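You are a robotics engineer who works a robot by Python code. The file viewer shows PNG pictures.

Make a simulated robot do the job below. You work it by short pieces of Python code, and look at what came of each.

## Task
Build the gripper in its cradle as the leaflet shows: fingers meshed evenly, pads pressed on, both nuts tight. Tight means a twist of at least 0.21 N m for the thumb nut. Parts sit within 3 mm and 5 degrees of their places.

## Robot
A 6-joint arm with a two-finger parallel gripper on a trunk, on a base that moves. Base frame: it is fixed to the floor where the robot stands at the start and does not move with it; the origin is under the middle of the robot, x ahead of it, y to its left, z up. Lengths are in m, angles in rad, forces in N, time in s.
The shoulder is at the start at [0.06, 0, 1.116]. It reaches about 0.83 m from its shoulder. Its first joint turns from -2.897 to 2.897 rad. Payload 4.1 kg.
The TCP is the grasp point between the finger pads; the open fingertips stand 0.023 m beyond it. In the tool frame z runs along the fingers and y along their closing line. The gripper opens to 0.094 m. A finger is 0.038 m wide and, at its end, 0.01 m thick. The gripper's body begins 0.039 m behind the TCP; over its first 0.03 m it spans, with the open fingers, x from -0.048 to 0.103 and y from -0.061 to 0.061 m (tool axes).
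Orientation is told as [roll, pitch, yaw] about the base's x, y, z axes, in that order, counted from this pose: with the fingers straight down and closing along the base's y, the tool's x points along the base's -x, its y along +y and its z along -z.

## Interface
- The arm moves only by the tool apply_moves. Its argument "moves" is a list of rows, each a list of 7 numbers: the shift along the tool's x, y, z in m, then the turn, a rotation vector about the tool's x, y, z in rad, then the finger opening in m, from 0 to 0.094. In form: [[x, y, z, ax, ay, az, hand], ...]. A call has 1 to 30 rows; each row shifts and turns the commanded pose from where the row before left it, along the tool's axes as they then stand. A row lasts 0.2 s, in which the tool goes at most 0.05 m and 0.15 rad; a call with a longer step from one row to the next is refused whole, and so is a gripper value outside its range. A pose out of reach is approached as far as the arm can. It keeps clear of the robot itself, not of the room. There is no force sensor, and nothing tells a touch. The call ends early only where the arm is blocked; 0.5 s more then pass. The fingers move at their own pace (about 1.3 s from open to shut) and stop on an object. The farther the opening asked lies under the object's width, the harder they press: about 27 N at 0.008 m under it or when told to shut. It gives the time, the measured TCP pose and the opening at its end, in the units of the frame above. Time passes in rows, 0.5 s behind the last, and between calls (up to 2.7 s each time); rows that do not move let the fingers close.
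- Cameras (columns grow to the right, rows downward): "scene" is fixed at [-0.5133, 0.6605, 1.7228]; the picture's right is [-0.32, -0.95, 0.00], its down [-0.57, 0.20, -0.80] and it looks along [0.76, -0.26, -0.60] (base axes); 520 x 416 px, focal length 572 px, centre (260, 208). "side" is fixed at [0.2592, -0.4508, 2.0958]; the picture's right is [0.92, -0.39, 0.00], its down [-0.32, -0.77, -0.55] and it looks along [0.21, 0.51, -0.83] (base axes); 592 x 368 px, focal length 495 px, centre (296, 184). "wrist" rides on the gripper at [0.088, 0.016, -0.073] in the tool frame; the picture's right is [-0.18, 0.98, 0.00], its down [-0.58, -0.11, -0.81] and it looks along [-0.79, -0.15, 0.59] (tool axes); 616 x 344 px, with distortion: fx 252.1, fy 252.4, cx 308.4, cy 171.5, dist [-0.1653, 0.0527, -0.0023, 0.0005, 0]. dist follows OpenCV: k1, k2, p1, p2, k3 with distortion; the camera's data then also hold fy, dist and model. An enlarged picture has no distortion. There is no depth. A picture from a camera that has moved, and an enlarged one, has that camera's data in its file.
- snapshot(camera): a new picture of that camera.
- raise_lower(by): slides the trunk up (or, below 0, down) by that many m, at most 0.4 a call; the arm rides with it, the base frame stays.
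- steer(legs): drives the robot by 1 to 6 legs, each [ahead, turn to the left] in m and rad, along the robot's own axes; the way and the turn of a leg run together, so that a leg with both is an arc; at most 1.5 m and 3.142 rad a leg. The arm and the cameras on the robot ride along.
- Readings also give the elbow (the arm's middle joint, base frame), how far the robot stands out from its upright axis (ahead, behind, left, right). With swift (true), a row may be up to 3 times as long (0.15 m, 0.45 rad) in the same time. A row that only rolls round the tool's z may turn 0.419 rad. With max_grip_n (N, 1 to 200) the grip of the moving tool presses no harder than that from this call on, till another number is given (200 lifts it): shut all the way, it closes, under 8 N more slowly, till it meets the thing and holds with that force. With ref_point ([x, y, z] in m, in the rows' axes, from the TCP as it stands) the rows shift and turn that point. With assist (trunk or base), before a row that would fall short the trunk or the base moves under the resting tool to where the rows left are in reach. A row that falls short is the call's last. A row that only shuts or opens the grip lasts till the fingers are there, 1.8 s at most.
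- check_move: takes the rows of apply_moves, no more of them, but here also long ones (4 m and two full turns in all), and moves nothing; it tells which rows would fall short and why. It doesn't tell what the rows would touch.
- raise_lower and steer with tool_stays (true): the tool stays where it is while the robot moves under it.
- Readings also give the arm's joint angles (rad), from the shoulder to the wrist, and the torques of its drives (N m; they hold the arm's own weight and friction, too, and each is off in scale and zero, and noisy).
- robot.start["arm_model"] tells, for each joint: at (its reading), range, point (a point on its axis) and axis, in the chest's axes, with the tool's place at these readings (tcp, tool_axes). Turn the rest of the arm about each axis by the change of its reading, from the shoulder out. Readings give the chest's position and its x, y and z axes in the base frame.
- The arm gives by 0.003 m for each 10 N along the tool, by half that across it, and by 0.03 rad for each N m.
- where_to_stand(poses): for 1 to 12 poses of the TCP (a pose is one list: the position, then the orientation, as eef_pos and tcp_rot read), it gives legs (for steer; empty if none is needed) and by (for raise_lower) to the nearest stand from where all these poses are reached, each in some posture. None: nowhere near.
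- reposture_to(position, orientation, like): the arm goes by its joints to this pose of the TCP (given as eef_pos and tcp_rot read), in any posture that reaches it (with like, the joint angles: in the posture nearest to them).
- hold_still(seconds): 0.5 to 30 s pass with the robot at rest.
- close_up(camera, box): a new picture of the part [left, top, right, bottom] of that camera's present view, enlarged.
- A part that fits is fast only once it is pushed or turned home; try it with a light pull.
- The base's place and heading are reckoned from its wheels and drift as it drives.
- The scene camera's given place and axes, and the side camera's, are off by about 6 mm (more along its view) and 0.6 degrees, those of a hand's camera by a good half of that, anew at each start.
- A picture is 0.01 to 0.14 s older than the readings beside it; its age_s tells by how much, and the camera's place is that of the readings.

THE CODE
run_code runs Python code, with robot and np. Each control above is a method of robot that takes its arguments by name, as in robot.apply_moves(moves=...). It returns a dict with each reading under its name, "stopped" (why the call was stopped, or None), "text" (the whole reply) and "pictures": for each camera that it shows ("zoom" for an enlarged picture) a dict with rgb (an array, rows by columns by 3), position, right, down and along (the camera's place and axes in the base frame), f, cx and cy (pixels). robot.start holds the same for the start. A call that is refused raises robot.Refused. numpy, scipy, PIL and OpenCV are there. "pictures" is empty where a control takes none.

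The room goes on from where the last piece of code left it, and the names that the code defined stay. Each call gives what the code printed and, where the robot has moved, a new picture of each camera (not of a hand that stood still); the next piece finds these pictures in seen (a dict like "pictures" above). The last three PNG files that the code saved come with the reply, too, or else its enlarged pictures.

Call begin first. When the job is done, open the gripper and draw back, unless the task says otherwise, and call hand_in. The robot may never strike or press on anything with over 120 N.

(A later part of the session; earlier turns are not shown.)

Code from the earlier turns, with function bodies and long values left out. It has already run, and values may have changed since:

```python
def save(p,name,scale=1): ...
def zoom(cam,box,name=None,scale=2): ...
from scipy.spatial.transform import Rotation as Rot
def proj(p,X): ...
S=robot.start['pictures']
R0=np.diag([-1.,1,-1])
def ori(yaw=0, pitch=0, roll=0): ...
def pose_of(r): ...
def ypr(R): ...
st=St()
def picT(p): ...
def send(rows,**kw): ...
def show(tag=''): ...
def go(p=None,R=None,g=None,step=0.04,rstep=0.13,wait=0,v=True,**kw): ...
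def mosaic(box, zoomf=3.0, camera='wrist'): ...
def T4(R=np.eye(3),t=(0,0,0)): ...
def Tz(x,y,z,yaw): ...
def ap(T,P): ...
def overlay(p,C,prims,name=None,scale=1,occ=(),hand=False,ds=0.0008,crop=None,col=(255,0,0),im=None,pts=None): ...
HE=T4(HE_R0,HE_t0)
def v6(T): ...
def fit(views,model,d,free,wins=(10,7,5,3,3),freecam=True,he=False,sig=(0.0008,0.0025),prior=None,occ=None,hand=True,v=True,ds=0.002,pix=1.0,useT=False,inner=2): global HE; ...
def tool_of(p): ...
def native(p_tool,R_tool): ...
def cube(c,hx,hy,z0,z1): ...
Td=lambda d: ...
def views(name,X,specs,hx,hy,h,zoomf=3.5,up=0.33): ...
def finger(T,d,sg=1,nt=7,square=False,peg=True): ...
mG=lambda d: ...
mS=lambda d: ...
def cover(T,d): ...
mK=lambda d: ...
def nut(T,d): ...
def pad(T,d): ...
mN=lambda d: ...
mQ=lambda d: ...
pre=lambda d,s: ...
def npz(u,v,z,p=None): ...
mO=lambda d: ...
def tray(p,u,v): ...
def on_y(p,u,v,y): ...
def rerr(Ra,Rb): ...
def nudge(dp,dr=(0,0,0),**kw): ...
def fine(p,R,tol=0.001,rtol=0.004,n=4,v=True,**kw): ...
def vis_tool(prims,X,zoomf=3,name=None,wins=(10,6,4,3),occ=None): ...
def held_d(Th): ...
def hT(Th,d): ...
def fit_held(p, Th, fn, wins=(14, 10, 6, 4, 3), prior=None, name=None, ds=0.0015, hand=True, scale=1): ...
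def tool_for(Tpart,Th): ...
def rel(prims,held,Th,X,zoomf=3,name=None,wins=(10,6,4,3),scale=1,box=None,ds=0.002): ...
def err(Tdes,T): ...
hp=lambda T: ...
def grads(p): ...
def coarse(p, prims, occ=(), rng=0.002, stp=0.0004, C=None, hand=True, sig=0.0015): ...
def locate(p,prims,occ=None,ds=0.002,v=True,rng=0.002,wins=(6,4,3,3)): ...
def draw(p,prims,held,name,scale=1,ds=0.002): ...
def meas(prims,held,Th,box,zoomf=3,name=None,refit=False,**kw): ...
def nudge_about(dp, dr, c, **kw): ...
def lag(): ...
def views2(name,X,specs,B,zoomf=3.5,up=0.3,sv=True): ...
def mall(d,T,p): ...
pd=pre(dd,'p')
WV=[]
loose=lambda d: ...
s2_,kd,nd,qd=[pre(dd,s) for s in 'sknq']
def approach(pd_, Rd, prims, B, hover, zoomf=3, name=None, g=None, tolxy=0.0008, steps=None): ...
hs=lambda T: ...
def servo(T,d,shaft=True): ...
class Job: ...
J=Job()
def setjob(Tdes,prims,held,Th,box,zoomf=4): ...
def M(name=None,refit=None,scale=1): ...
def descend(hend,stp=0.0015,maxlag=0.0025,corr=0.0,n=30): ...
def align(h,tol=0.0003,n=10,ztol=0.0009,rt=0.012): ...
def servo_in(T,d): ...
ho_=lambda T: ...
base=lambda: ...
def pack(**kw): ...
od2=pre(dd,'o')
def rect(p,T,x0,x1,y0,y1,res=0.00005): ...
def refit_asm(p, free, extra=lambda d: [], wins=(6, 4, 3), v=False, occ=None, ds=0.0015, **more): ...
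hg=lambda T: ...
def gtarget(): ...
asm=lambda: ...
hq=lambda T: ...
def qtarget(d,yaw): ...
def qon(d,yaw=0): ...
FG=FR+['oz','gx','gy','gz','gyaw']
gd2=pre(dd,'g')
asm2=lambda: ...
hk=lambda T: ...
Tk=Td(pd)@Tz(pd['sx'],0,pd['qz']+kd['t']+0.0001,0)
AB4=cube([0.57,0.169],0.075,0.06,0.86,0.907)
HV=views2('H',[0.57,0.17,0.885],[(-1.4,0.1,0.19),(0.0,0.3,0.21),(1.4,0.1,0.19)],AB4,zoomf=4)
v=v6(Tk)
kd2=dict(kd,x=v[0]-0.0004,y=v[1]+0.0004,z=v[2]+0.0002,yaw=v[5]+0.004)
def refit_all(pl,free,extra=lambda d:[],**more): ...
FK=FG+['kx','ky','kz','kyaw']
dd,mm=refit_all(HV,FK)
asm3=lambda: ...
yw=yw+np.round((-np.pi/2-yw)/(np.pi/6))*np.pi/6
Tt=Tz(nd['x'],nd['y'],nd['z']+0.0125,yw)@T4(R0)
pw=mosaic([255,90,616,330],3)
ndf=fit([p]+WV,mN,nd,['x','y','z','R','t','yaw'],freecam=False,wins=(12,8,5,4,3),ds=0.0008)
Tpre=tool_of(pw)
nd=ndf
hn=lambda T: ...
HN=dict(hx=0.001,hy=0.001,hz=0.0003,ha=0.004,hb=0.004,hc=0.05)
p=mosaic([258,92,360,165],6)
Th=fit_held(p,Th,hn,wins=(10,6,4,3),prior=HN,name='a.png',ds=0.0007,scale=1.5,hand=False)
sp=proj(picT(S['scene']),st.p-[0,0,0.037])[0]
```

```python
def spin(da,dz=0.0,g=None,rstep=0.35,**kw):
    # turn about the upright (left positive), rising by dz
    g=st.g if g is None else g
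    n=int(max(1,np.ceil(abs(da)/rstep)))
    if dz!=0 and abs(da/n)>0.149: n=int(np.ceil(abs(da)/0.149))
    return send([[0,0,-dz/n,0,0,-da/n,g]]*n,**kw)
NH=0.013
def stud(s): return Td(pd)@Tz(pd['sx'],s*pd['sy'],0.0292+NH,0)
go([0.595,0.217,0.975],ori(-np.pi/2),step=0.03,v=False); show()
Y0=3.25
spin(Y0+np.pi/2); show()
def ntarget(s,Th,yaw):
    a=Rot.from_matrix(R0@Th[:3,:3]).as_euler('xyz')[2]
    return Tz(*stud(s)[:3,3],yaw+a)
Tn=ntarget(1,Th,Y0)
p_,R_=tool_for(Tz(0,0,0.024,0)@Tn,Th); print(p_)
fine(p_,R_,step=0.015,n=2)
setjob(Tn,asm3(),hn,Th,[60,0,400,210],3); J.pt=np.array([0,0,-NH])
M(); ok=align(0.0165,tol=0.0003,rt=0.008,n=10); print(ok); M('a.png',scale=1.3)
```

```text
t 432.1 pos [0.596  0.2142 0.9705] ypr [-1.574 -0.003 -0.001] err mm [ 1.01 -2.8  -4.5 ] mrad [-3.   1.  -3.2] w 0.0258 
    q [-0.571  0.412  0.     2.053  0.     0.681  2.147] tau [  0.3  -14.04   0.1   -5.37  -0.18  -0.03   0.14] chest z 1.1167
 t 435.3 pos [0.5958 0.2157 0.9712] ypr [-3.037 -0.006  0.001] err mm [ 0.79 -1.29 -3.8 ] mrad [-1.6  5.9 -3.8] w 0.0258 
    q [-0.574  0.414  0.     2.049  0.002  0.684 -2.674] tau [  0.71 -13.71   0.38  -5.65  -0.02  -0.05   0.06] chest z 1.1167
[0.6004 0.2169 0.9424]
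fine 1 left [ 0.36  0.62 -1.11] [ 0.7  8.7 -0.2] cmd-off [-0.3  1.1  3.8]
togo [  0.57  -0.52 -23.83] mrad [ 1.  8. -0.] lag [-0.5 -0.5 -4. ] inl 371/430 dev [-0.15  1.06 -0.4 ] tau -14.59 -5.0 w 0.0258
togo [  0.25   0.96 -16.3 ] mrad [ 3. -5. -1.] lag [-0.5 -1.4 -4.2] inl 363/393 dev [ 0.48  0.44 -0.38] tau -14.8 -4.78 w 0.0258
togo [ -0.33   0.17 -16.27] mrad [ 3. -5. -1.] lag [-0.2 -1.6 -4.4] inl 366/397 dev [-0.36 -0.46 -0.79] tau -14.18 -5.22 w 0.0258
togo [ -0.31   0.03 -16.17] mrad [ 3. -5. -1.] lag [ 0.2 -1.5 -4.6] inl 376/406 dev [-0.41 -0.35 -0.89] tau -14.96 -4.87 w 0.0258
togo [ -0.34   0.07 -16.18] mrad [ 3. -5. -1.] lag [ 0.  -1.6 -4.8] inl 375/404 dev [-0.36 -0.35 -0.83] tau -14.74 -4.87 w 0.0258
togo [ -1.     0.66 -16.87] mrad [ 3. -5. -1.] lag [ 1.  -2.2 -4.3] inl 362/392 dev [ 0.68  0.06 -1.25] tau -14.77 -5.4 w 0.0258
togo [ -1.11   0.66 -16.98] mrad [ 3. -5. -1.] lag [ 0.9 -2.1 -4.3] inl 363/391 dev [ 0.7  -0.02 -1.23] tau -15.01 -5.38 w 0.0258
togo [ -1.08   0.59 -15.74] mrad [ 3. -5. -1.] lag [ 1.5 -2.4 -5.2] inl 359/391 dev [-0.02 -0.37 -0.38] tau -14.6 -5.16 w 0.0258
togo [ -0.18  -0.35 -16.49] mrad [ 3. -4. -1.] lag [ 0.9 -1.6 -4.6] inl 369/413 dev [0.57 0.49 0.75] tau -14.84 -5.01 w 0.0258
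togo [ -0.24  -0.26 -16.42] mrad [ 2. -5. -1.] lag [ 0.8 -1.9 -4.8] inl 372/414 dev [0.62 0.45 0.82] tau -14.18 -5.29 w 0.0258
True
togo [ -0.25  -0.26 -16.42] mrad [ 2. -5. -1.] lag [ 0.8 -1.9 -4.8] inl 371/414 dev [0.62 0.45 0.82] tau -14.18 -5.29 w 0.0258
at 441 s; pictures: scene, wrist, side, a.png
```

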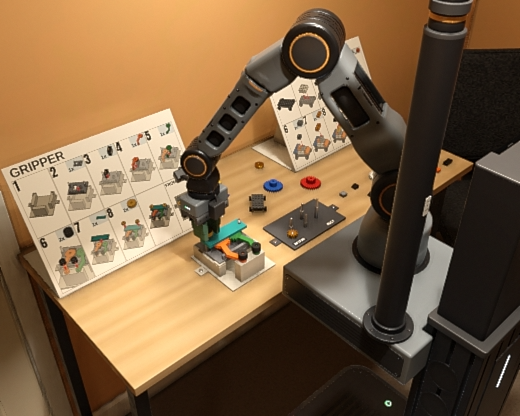

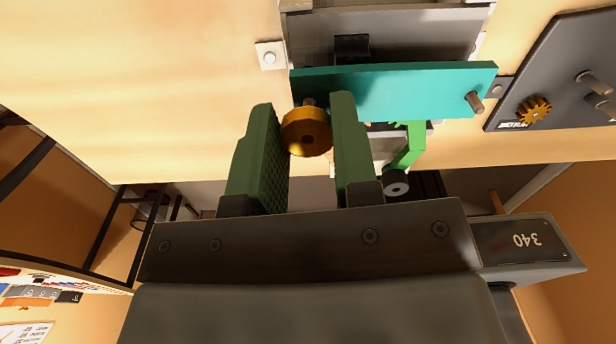

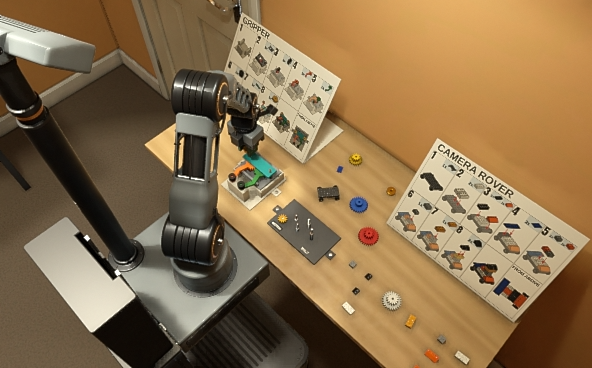

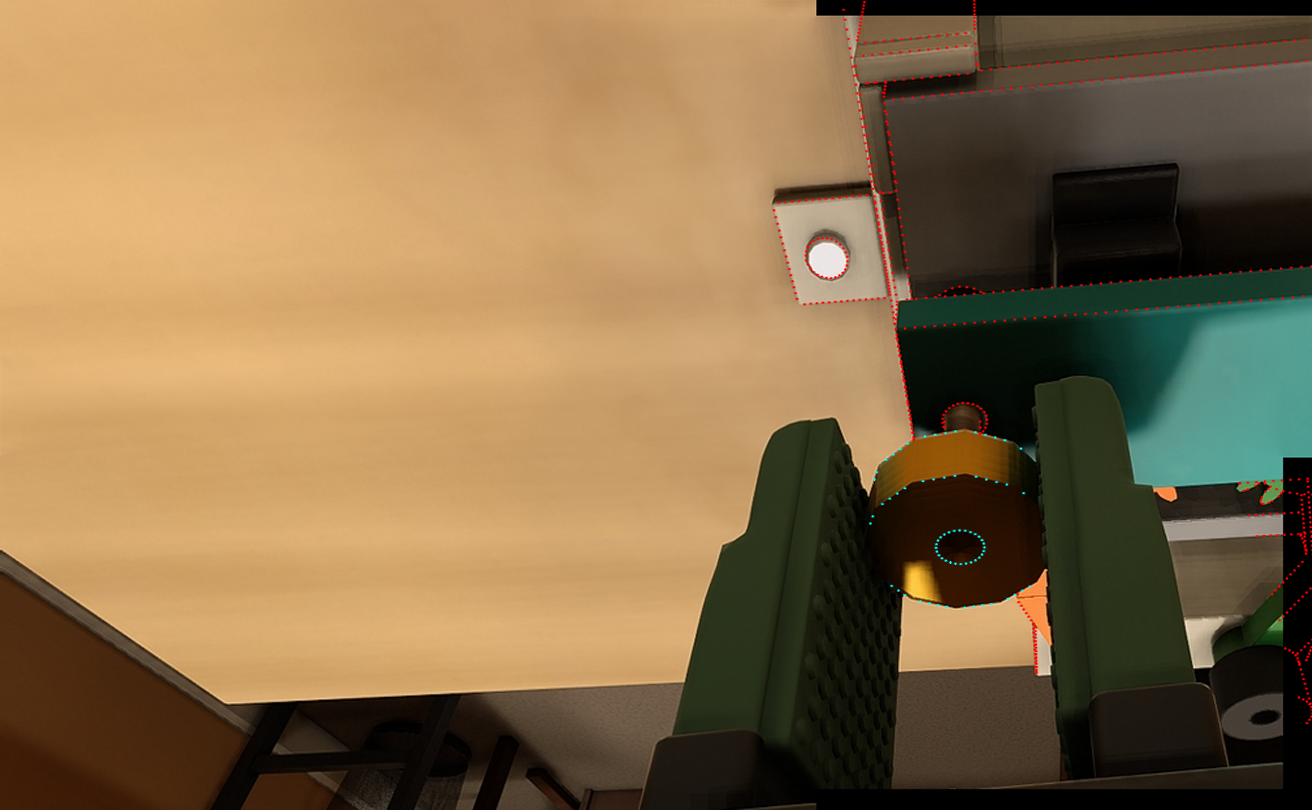

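```python
J.box=[250,0,510,160]; J.zoomf=2.4
ok=descend(0.0,stp=0.0013,maxlag=0.002,corr=0.2); print(ok)
M('a.png',scale=1.6); show()
p=mosaic([258,92,360,165],6); Th2=fit_held(p,Th,hn,wins=(10,6,4,3),prior=dict(hx=0.0005,hy=0.0005,hz=0.001,ha=0.02,hb=0.02,hc=0.05),name='b.png',ds=0.0007,scale=1.5,hand=False)
```

```text
togo [ -0.44  -0.5  -15.2 ] mrad [ 3. -6. -1.] lag [ 1.1 -1.6 -4.7] inl 705/772 dev [ 0.13  0.16 -0.37] tau -14.52 -5.29 w 0.0258
togo [ -0.58  -0.79 -13.98] mrad [ 3. -6. -1.] lag [ 1.3 -1.2 -4.6] inl 699/765 dev [ 0.46  0.31 -0.69] tau -14.58 -4.96 w 0.0258
togo [ -0.45  -0.73 -12.76] mrad [ 4. -6. -1.] lag [ 1.3 -1.1 -4.5] inl 700/766 dev [ 0.46  0.5  -0.79] tau -14.49 -5.37 w 0.0252
togo [  0.13  -0.18 -11.28] mrad [ 4. -6. -2.] lag [ 0.8 -1.5 -4.7] inl 671/739 dev [-0.47 -0.22 -0.02] tau -14.63 -5.58 w 0.0251
togo [ 0.16 -0.32 -9.69] mrad [ 4. -7. -2.] lag [ 0.8 -1.3 -5. ] inl 656/733 dev [-0.03 -0.44  0.04] tau -14.75 -5.63 w 0.0251
togo [ 0.11 -0.42 -8.34] mrad [ 4. -7. -2.] lag [ 0.8 -1.1 -5.1] inl 647/723 dev [ 0.5   0.   -0.12] tau -14.89 -4.73 w 0.0251
togo [ 0.11 -0.41 -8.36] mrad [ 4. -6. -1.] lag [ 0.8 -1.1 -3.7] inl 643/721 dev [ 0.48 -0.04 -0.08] tau -14.18 -5.24 w 0.0251
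togo [-0.41 -0.69 -6.34] mrad [ 5. -7. -1.] lag [ 1.3 -0.7 -4.4] inl 639/708 dev [ 0.99 -0.26 -0.33] tau -15.56 -4.52 w 0.0251
togo [-0.3  -0.29 -5.22] mrad [ 3. -6. -0.] lag [ 1.2 -1.  -4.3] inl 609/700 dev [ 0.67  0.59 -0.4 ] tau -15.47 -4.79 w 0.0251
togo [-0.32 -0.08 -4.18] mrad [-0. -4. -1.] lag [ 1.3 -1.2 -4. ] inl 568/703 dev [-0.45  0.54 -0.39] tau -15.47 -5.14 w 0.0251
togo [-0.25 -0.06 -4.1 ] mrad [-0. -3. -1.] lag [ 1.2 -1.2 -2.8] inl 578/704 dev [-0.25  0.49 -0.48] tau -13.24 -4.45 w 0.0251
togo [-0.26  0.   -4.19] mrad [-2. -2. -1.] lag [ 1.3 -1.3 -1.4] inl 597/704 dev [-0.07  0.84 -0.37] tau -11.79 -2.76 w 0.0251
resisted
False
togo [-0.26  0.   -4.19] mrad [-2. -2. -1.] lag [ 1.3 -1.3 -1.4] inl 598/704 dev [-0.08  0.84 -0.37] tau -11.79 -2.76 w 0.0251
 t 447.3 pos [0.6013 0.2157 0.9239] ypr [-3.033  0.001 -0.001] err mm [ 1.89 -2.44 -0.08] mrad [-4.1  1.5 -4.6] w 0.0251 
    q [-0.569  0.541  0.     2.037  0.003  0.564 -2.684] tau [  0.3  -11.79   0.4   -2.76   0.04   0.03   0.09] chest z 1.1161
match [(182, 0.29)]
hx=-0.03(0.08) hy=-0.07(0.13) hz=0.02(0.16) ha=0.67(3.23) hb=-4.34(3.97) hc=127.24(9.79)
in hand [ 0.1111 -0.0961 12.696 ] ypr [ 1.975  -0.0052  0.0007]
at 447 s; pictures: scene, wrist, side, a.png, b.png
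```

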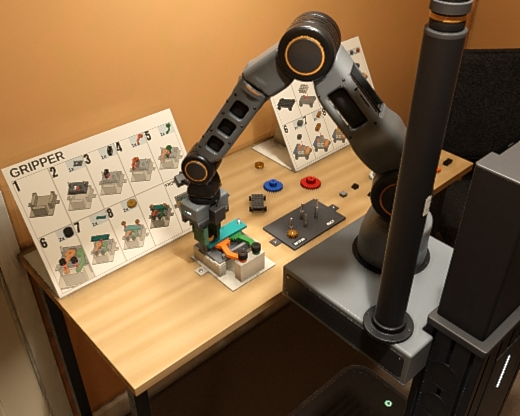

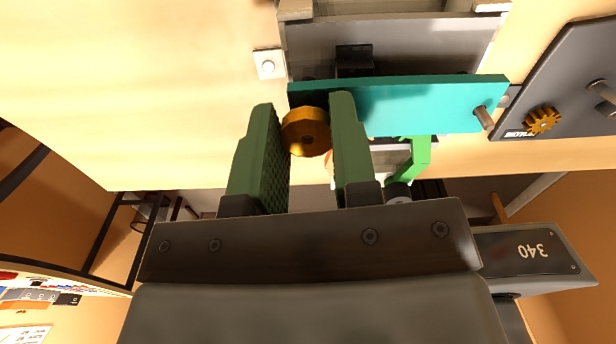

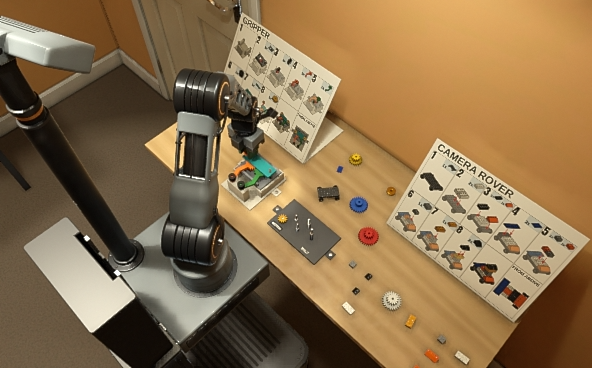

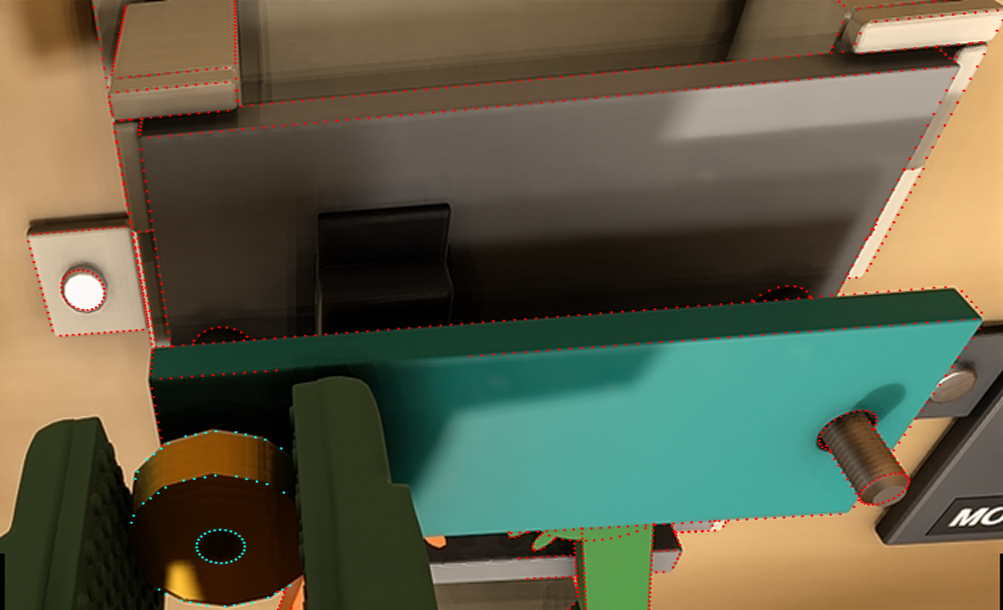

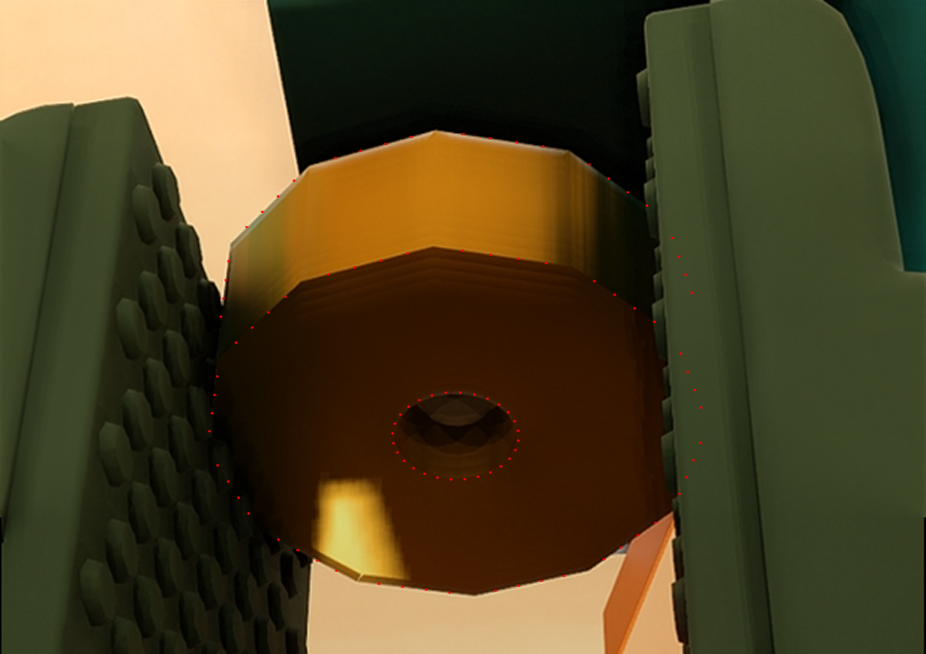

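```python
AB5=np.array([[x,y,z] for x in np.linspace(0.50,0.645,6) for y in np.linspace(0.11,0.23,6) for z in (0.86,0.9)])
def autobox():
    C=T4(st.R,st.p)@HE; X=AB5[((AB5-C[:3,3])@C[:3,2])>0.03]; c=(X-C[:3,3])@C[:3,:3]; X=X[np.hypot(c[:,0],c[:,1])/c[:,2]<1.5]
    uv=proj(native(st.p,st.R),X); 
    return [max(0,min(258,uv[:,0].min())),max(0,min(90,uv[:,1].min())),min(616,max(360,uv[:,0].max())),min(215,max(165,uv[:,1].max()))]
def yawlag(): return rerr(pose_of(st.r)[1],st.R)[2]
def NS(s,name=None,zoomf=2.6,nutfit=True):
    # tool and nut relative to stud s
    p=mosaic(autobox(),zoomf); st.pic=p
    Tt=locate(p,asm3(),occ=lambda p: hn(tool_of(p)@J.Th),v=False)
    T=Tt@J.Th; J.Tt=Tt; J.T=T; J.lag=Tt[:3,3]-st.p
    J.e=stud(s)[:3,3]-T[:3,3]
    print('q7 %.3f'%st.r['joint angles'][6],'togo',np.round(J.e*1e3,2),'lag',np.round(J.lag*1e3,1),'yawlag %.1f vis %.1f'%(yawlag()*1e3,rerr(Tt[:3,:3],st.R)[2]*1e3),'tau7',st.r['joint torques'][6],'tau2',st.r['joint torques'][1],'w',st.r['gripper_width'])
    if name: draw(p,asm3(),hn(T),name,ds=0.0015)
J.Th=Th2
nudge([0,0,0.001]); NS(1)
for k in range(6):
    spin(-np.pi/6); NS(1,'a.png')
p=mosaic([258,92,360,165],6); J.Th=fit_held(p,J.Th,hn,wins=(10,6,4,3),prior=dict(hx=0.0005,hy=0.0005,hz=0.001,ha=0.02,hb=0.02,hc=0.1),name='b.png',ds=0.0007,scale=1.5,hand=False)
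```

```text
q7 -2.686 togo [-0.21  0.04 -4.21] lag [ 1.3 -1.3 -2.4] yawlag -4.6 vis -3.8 tau7 0.1 tau2 -11.68 w 0.0251
q7 -2.162 togo [-0.2   0.06 -4.16] lag [ 1.2 -1.3 -2.5] yawlag -2.1 vis -0.7 tau7 0.08 tau2 -13.13 w 0.0251
q7 -1.637 togo [-0.1   0.18 -4.19] lag [ 1.1 -1.3 -2.4] yawlag -1.6 vis -1.2 tau7 0.12 tau2 -12.86 w 0.0251
q7 -1.114 togo [-0.03  0.   -3.79] lag [ 1.  -1.1 -2.8] yawlag 1.0 vis 0.9 tau7 0.14 tau2 -13.33 w 0.0251
q7 -0.579 togo [ 0.17  0.02 -3.89] lag [ 0.8 -1.  -2.7] yawlag -2.4 vis -3.5 tau7 0.06 tau2 -12.36 w 0.0251
q7 -0.059 togo [ 0.3  -0.02 -3.97] lag [ 0.8 -1.  -2.6] yawlag 3.2 vis 1.4 tau7 0.09 tau2 -13.03 w 0.0251
q7 0.461 togo [ 0.23  0.02 -3.75] lag [ 0.9 -1.  -2.9] yawlag 2.8 vis 1.4 tau7 0.09 tau2 -13.3 w 0.0251
match [(181, 0.51)]
hx=-0.16(0.10) hy=-0.23(0.13) hz=-0.36(0.18) ha=6.01(3.69) hb=1.55(4.78) hc=3.30(11.44)
in hand [-0.1671 -0.1532 13.0591] ypr [ 1.9783 -0.0036  0.0066]
at 453 s; pictures: scene, wrist, side, a.png, b.png
```

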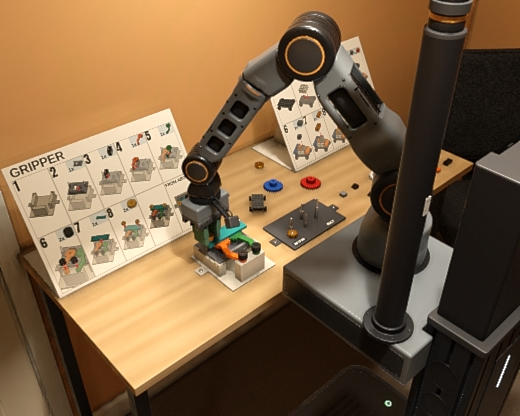

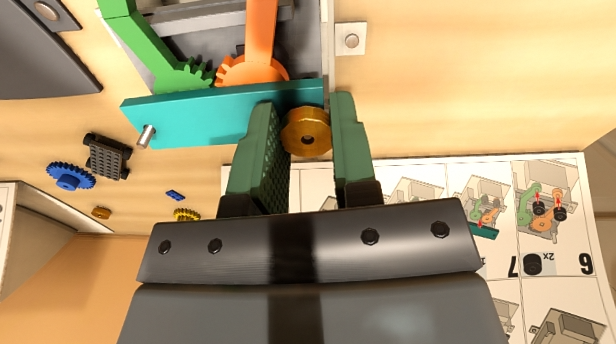

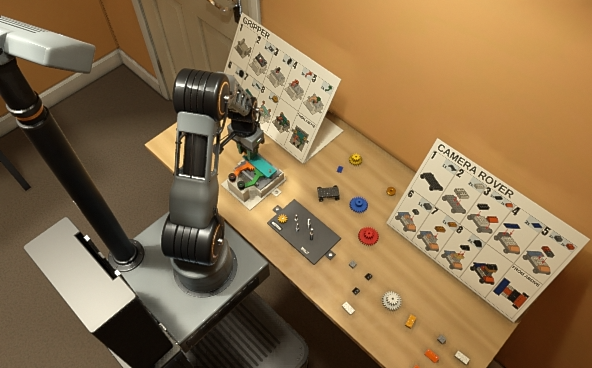

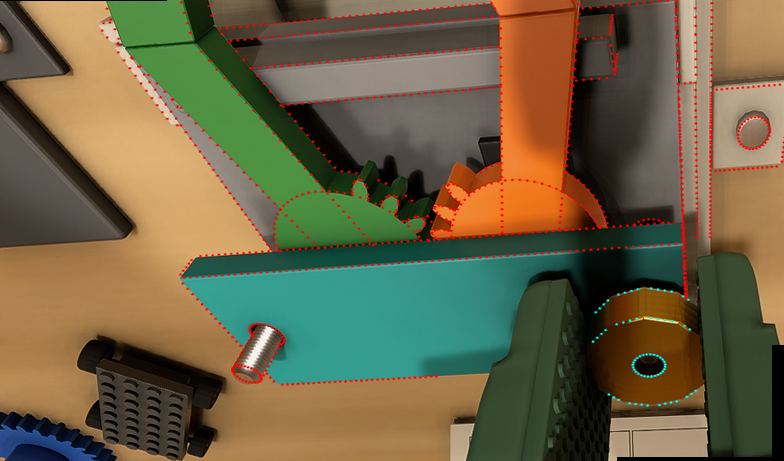

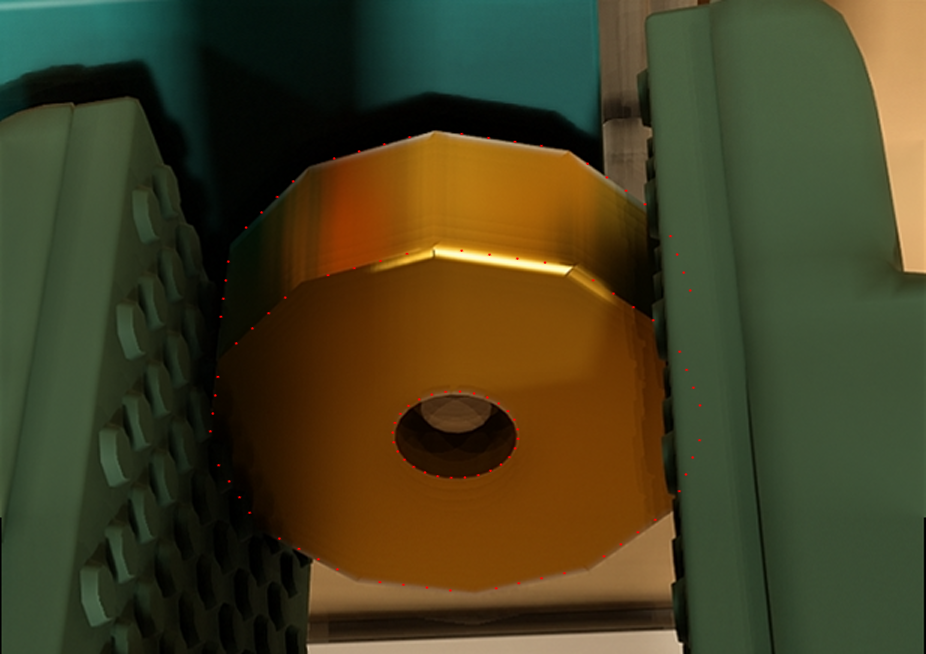

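```python
J.Th=Th2
def rd(): return st.r['joint torques'][6],round(yawlag()*1e3,1),st.r['gripper_width']
def stroke(q_end=2.6,stp=np.pi/6,lim=0.24,**kw):
    out=[]
    while st.r['joint angles'][6]+stp<q_end+0.05:
        spin(-stp,**kw); out.append(rd())
        if st.r['joint torques'][6]>lim or abs(yawlag())>0.011: print('TORQUE',out); return False
    print(out); return True
ok=stroke(); NS(1)
nudge([0,0,0.0015]); go(g=0.037,wait=1,v=False); NS(1)
spin(5*np.pi/3,rstep=0.4); NS(1,'a.png')
p=mosaic([258,92,360,165],6); Tq_=fit_held(p,np.linalg.inv(J.Tt)@Tz(*(stud(1)[:3,3]+[0,0,0.003]),ypr(J.Tt[:3,:3])[0]+1.978),hn,wins=(10,6,4,3),prior=dict(hx=0.0003,hy=0.0003,hz=0.002,ha=0.01,hb=0.01,hc=0.1),name='b.png',ds=0.0007,scale=1.5,hand=False)
print((J.Tt@Tq_)[:3,3]-stud(1)[:3,3])
```

```text
[(0.08, np.float64(1.4), 0.0251), (0.11, np.float64(-3.0), 0.0251), (0.11, np.float64(-0.4), 0.0251), (0.12, np.float64(-4.8), 0.0251)]
q7 2.560 togo [ 0.   -0.1  -3.45] lag [ 1.2 -1.1 -3.2] yawlag -4.8 vis -4.8 tau7 0.12 tau2 -13.55 w 0.0251
q7 2.564 togo [ 0.99 -1.21 -2.39] lag [ 0.2 -0.  -5.7] yawlag -4.8 vis -4.6 tau7 0.06 tau2 -14.89 w 0.0374
q7 -2.681 togo [ 0.99  0.19 -2.92] lag [ 0.1 -1.4 -5.2] yawlag 2.4 vis 0.0 tau7 0.09 tau2 -14.72 w 0.0374
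match [(210, 0.23)]
hx=0.09(0.06) hy=0.17(0.08) hz=0.36(0.11) ha=-0.30(2.77) hb=-2.17(3.03) hc=-5.59(7.87)
in hand [ 1.3117 -0.1574 12.2494] ypr [1.9724 0.0003 0.0037]
[0.0002 0.     0.0034]
at 460 s; pictures: scene, wrist, side, a.png, b.png
```

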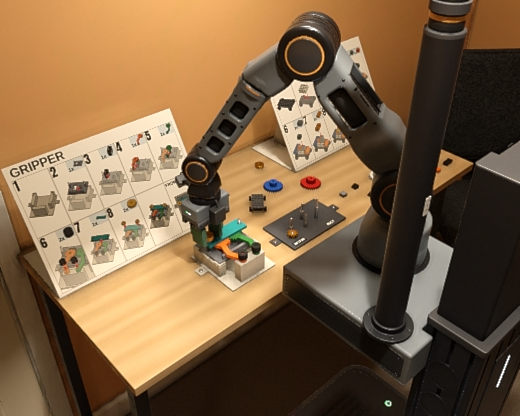

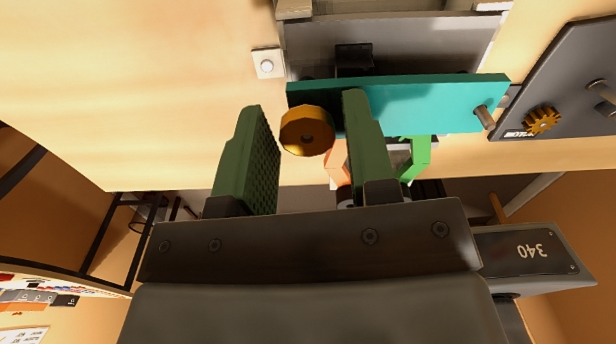

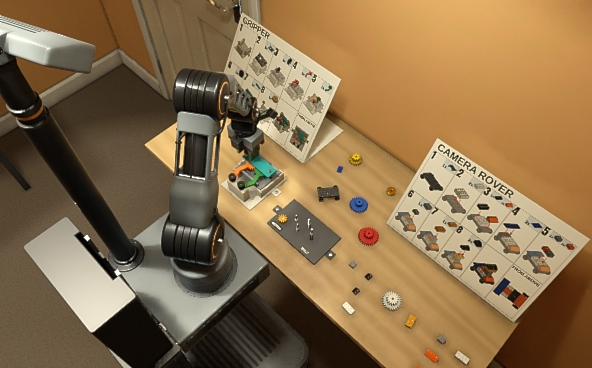

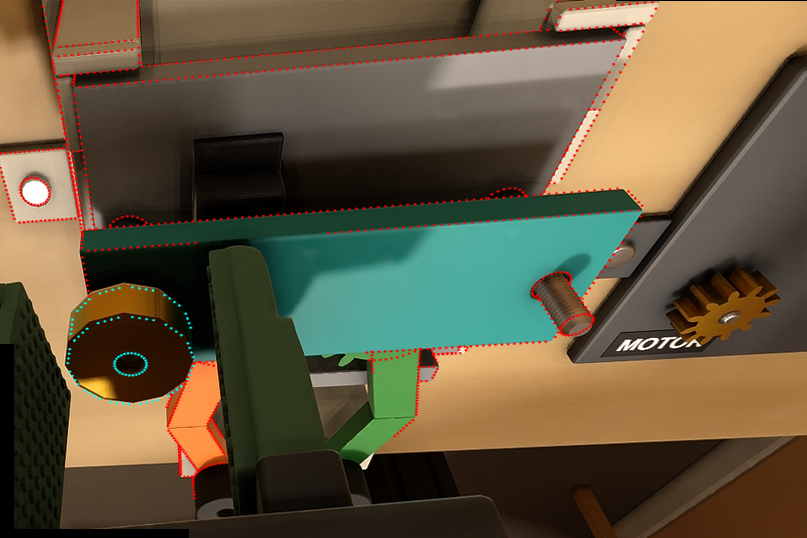

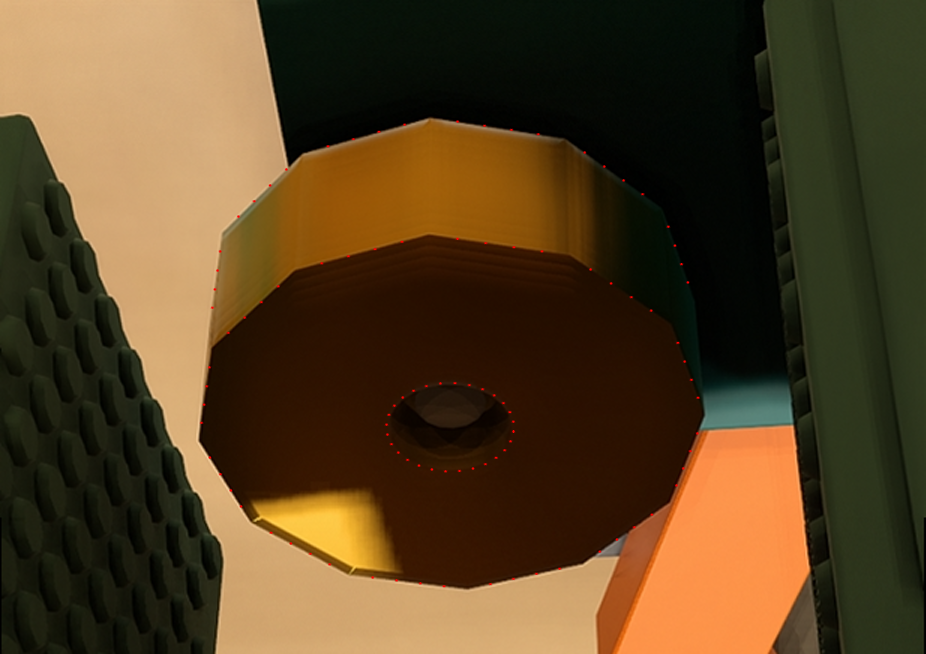

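```python
import inspect
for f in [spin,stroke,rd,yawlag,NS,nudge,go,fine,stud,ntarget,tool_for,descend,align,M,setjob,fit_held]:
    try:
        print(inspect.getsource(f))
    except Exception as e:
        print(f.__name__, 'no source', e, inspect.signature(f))
print(st.p, st.g)
print(st.r.keys())
```

```text
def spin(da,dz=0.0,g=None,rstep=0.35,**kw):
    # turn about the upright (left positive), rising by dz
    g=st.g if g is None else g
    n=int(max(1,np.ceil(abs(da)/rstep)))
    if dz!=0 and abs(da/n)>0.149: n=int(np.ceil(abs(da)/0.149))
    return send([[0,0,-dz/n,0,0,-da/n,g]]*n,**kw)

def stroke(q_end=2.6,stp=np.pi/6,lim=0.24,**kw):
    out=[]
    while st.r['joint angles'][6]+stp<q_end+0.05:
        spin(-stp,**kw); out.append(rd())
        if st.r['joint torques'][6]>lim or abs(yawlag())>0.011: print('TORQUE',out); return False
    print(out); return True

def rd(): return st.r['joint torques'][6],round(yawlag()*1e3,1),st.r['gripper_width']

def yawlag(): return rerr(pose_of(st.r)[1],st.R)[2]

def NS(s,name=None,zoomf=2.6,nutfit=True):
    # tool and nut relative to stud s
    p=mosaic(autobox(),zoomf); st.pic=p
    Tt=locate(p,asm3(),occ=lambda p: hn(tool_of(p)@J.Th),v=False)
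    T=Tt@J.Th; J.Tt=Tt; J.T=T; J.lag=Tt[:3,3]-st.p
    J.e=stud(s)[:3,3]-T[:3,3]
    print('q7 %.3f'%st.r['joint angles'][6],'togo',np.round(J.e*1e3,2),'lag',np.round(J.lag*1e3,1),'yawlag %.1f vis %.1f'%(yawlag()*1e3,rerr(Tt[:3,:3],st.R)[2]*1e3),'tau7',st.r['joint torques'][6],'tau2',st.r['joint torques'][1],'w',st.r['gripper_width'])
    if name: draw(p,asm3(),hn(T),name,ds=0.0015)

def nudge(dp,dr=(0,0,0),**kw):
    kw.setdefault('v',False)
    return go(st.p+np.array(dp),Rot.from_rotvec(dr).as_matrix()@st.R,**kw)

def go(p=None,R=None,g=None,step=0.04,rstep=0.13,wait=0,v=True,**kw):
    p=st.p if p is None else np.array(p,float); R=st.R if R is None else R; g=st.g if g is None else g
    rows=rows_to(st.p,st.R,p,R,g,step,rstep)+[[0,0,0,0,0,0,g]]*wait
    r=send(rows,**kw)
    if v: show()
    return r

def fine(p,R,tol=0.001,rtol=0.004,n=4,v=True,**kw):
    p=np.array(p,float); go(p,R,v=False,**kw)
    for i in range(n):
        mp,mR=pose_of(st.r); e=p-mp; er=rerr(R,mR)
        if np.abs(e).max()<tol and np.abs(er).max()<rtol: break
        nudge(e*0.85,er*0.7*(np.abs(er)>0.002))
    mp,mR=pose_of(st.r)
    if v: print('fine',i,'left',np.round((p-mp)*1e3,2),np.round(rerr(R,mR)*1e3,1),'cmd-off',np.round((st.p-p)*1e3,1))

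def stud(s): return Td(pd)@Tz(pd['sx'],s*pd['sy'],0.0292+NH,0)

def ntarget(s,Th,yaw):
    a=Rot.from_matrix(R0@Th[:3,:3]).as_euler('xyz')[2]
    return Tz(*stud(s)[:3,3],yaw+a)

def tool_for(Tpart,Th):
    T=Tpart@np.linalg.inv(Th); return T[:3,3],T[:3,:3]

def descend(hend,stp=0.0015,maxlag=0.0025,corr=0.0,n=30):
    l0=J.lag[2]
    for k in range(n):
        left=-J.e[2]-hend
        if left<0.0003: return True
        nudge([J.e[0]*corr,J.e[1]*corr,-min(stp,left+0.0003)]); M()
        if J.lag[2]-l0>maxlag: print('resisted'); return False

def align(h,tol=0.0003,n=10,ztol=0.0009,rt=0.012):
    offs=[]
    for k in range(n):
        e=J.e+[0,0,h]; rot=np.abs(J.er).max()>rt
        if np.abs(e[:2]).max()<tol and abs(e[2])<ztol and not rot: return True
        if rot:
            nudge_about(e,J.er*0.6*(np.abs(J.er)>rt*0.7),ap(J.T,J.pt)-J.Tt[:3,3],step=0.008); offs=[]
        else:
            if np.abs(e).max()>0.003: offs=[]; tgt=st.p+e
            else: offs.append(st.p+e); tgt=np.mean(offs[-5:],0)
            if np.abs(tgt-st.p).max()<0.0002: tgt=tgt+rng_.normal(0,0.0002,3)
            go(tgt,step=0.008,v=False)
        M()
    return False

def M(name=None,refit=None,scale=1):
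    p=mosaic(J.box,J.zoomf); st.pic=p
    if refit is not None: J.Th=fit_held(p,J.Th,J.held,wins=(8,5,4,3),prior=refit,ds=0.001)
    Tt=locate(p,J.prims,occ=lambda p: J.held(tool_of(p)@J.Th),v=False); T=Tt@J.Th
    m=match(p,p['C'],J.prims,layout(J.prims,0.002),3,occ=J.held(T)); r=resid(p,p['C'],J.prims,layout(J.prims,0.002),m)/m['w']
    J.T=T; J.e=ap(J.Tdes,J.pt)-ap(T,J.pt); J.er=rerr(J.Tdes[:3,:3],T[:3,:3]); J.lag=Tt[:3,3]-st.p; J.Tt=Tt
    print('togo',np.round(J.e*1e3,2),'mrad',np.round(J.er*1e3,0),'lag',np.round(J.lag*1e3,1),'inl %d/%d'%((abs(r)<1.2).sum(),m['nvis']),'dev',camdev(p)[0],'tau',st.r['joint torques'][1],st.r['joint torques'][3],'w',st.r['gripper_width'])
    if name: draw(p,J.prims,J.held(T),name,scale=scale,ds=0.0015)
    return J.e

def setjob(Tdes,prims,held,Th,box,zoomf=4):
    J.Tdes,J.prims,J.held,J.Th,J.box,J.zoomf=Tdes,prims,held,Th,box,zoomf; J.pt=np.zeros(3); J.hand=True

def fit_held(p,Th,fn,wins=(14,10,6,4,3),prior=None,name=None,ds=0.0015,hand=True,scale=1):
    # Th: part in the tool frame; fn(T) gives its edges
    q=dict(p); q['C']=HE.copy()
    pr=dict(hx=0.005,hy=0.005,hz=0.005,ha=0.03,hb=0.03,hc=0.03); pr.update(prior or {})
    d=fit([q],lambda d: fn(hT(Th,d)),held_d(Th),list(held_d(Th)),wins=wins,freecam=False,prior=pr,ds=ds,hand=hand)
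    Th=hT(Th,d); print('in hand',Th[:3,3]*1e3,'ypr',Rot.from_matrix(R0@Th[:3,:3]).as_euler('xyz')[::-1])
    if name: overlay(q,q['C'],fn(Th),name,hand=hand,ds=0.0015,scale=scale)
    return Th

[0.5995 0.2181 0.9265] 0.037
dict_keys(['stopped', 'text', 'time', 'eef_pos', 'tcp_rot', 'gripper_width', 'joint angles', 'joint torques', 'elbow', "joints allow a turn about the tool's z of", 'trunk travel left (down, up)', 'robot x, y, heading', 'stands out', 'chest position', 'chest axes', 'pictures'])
at 460 s; pictures: none, as the robot has not moved
```

```python
print(J.Th[:3,3]*1e3, st.r['joint angles'])
NS(1,'a')
print('tool',J.Tt[:3,3], 'stud',stud(1)[:3,3])
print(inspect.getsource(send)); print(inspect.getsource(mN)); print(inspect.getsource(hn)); print(nd)
```

```text
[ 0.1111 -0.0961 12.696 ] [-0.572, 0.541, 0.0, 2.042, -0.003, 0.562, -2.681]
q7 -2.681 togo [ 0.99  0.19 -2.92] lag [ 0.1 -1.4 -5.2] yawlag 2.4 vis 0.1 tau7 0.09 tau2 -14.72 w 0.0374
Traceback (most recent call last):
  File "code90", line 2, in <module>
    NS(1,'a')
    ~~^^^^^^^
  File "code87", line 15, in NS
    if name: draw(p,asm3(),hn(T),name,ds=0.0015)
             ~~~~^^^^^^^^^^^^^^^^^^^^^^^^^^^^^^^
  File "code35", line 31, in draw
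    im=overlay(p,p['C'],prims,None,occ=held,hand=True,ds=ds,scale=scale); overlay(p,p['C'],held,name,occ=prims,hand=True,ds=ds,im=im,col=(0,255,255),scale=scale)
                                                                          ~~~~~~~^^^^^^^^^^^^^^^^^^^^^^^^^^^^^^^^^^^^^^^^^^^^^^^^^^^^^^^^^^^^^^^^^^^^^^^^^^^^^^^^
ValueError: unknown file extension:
at 460 s; pictures: 1967_zoom.png, 1968_zoom.png, 1969_zoom.png
```

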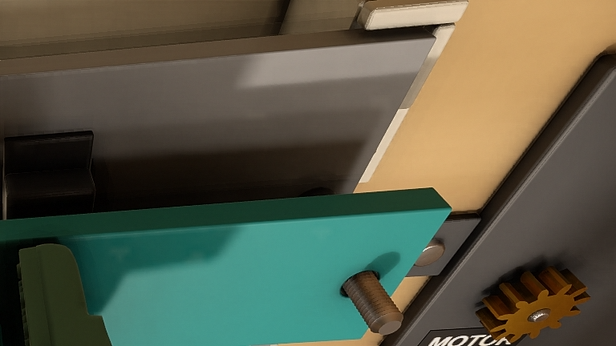

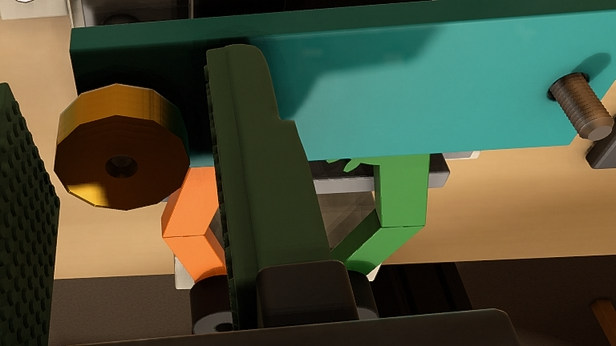

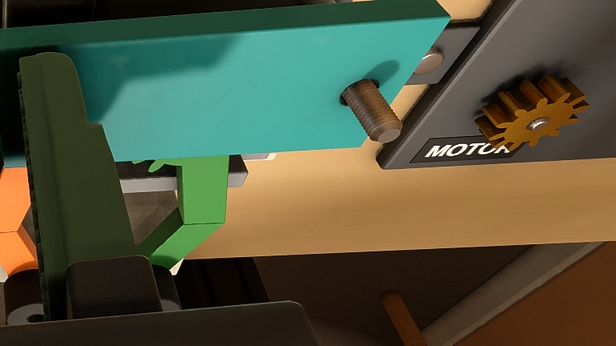

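```python
nudge([0.001,0.0001,0]); NS(1)
r=go(g=0.016,v=False); print(rd())
NS(1,'n1.png')
Th=fit_held(mosaic([258,92,360,165],6),J.Th,hn,prior=HN,hand=False,wins=(14,10,6,4,3),ds=0.001)
```

```text
q7 -2.681 togo [-0.16 -0.02 -3.89] lag [ 0.2 -1.3 -4.2] yawlag 0.4 vis -1.2 tau7 0.06 tau2 -14.39 w 0.0374
(0.11, np.float64(0.4), 0.0269)
q7 -2.681 togo [-0.34 -0.01 -3.76] lag [ 0.4 -1.3 -4.3] yawlag 0.4 vis -1.0 tau7 0.11 tau2 -15.06 w 0.0269
match [(151, 0.45)]
hx=0.03(0.08) hy=-0.01(0.11) hz=-0.23(0.14) ha=1.55(2.73) hb=1.26(3.02) hc=-2.76(11.42)
in hand [ 0.1161 -0.0625 12.923 ] ypr [ 1.9722 -0.0039  0.0022]
at 462 s; pictures: scene, wrist, side, n1.png
```

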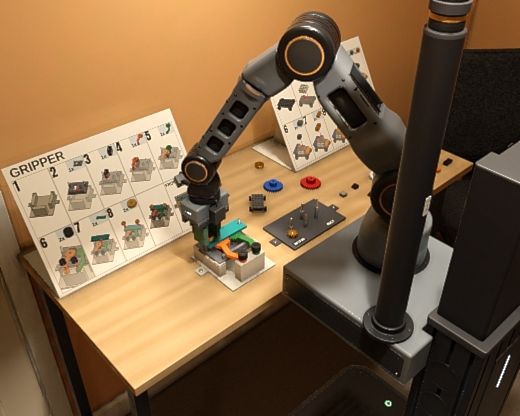

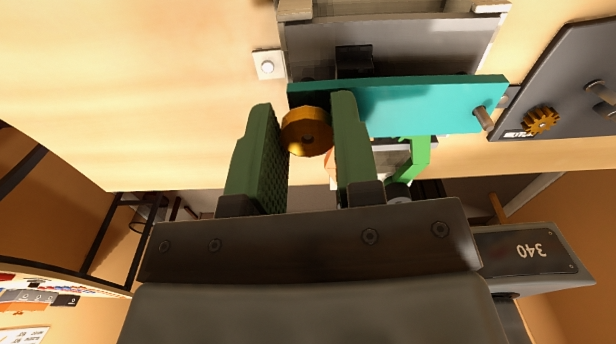

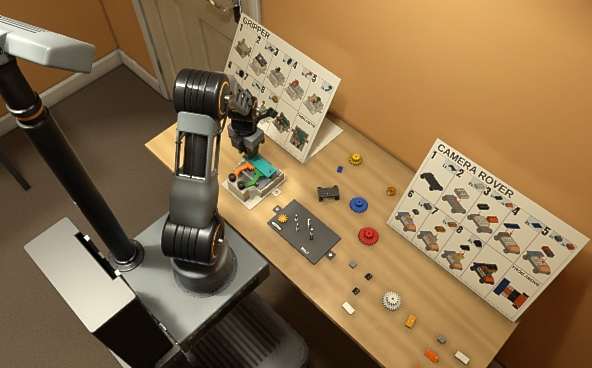

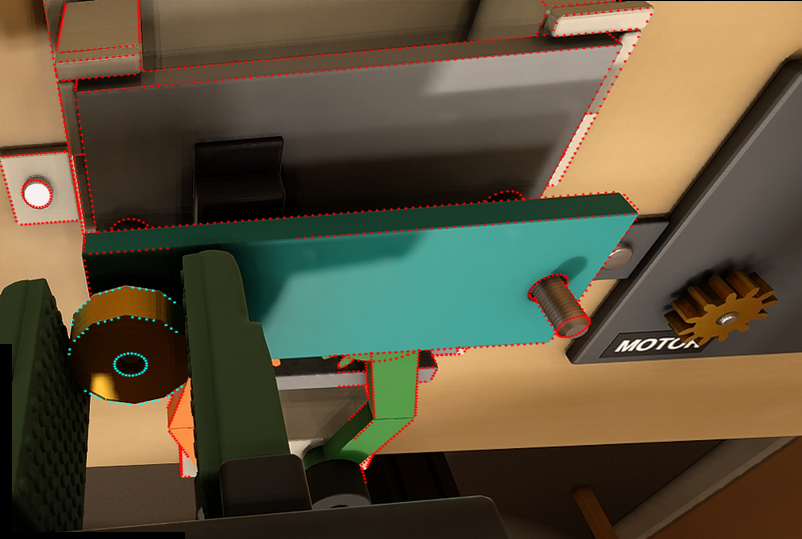

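```python
J.Th=Th
r=go(g=0.016,v=False,wait=3); print(rd())
ok=stroke()
NS(1,'n1.png')
```

```text
(0.08, np.float64(0.4), 0.0269)
[(0.04, np.float64(-5.1), 0.0269), (0.12, np.float64(-1.5), 0.0269), (0.09, np.float64(-2.0), 0.0269), (0.03, np.float64(0.7), 0.0269), (0.05, np.float64(-0.8), 0.0269), (0.04, np.float64(-0.1), 0.0269), (0.08, np.float64(-3.6), 0.0269), (0.05, np.float64(-6.9), 0.0269), (0.02, np.float64(-5.4), 0.0269), (0.02, np.float64(-2.8), 0.0269)]
q7 2.546 togo [-0.18 -0.18 -3.08] lag [ 0.3 -1.2 -4.8] yawlag -2.8 vis -1.6 tau7 0.02 tau2 -16.18 w 0.0269
at 472 s; pictures: scene, wrist, side, n1.png
```

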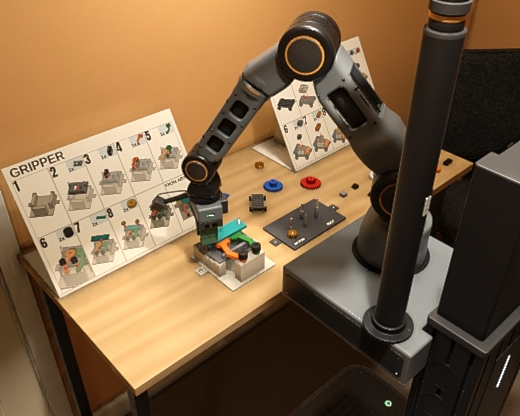

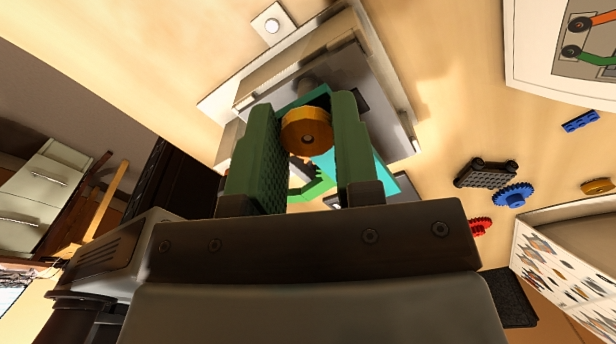

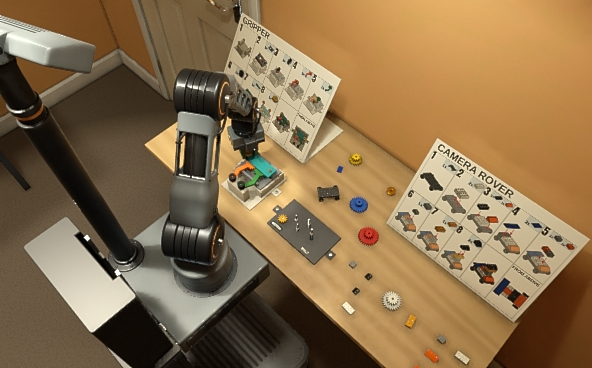

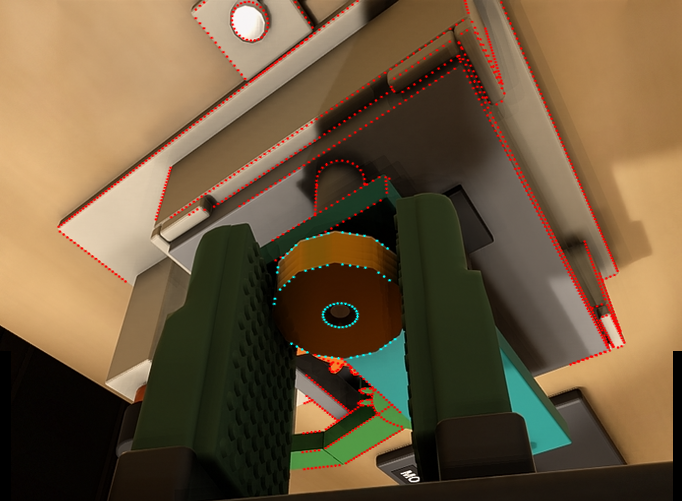

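```python
p=mosaic([258,92,360,165],6)
Th=fit_held(p,J.Th,hn,prior=HN,hand=False,wins=(14,10,6,4,3),ds=0.001,name='h.png',scale=2)
print(st.r['text'])
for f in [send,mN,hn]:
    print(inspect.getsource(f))
print(nd,HN,NH)
```

```text
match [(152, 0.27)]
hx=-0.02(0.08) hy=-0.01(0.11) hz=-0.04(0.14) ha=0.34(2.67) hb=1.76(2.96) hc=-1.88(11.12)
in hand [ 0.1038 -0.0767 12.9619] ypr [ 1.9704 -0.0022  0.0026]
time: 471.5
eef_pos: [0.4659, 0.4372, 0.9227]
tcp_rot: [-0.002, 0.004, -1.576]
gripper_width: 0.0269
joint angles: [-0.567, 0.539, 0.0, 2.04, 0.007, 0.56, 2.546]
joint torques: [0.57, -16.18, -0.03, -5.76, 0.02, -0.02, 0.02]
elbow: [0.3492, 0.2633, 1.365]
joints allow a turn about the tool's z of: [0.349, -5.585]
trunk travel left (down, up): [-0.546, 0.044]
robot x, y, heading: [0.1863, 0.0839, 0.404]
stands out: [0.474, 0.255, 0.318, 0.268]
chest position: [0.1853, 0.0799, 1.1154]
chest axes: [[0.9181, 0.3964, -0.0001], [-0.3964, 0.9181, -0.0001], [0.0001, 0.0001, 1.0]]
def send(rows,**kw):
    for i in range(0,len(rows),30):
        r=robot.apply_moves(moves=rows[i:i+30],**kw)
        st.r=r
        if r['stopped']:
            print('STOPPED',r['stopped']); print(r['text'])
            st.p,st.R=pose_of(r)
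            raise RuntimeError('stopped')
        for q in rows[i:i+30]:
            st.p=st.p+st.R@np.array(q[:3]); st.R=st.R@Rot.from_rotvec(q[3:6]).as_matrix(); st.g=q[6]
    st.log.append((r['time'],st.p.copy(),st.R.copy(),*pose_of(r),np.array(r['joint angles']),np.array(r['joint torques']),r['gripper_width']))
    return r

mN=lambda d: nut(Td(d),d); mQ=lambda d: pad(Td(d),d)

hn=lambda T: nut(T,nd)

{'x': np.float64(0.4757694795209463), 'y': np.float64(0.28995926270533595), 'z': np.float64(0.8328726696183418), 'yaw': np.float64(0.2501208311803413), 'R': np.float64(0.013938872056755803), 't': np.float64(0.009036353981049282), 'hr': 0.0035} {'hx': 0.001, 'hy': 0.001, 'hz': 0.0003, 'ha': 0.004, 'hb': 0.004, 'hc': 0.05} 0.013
at 472 s; pictures: h.png
```

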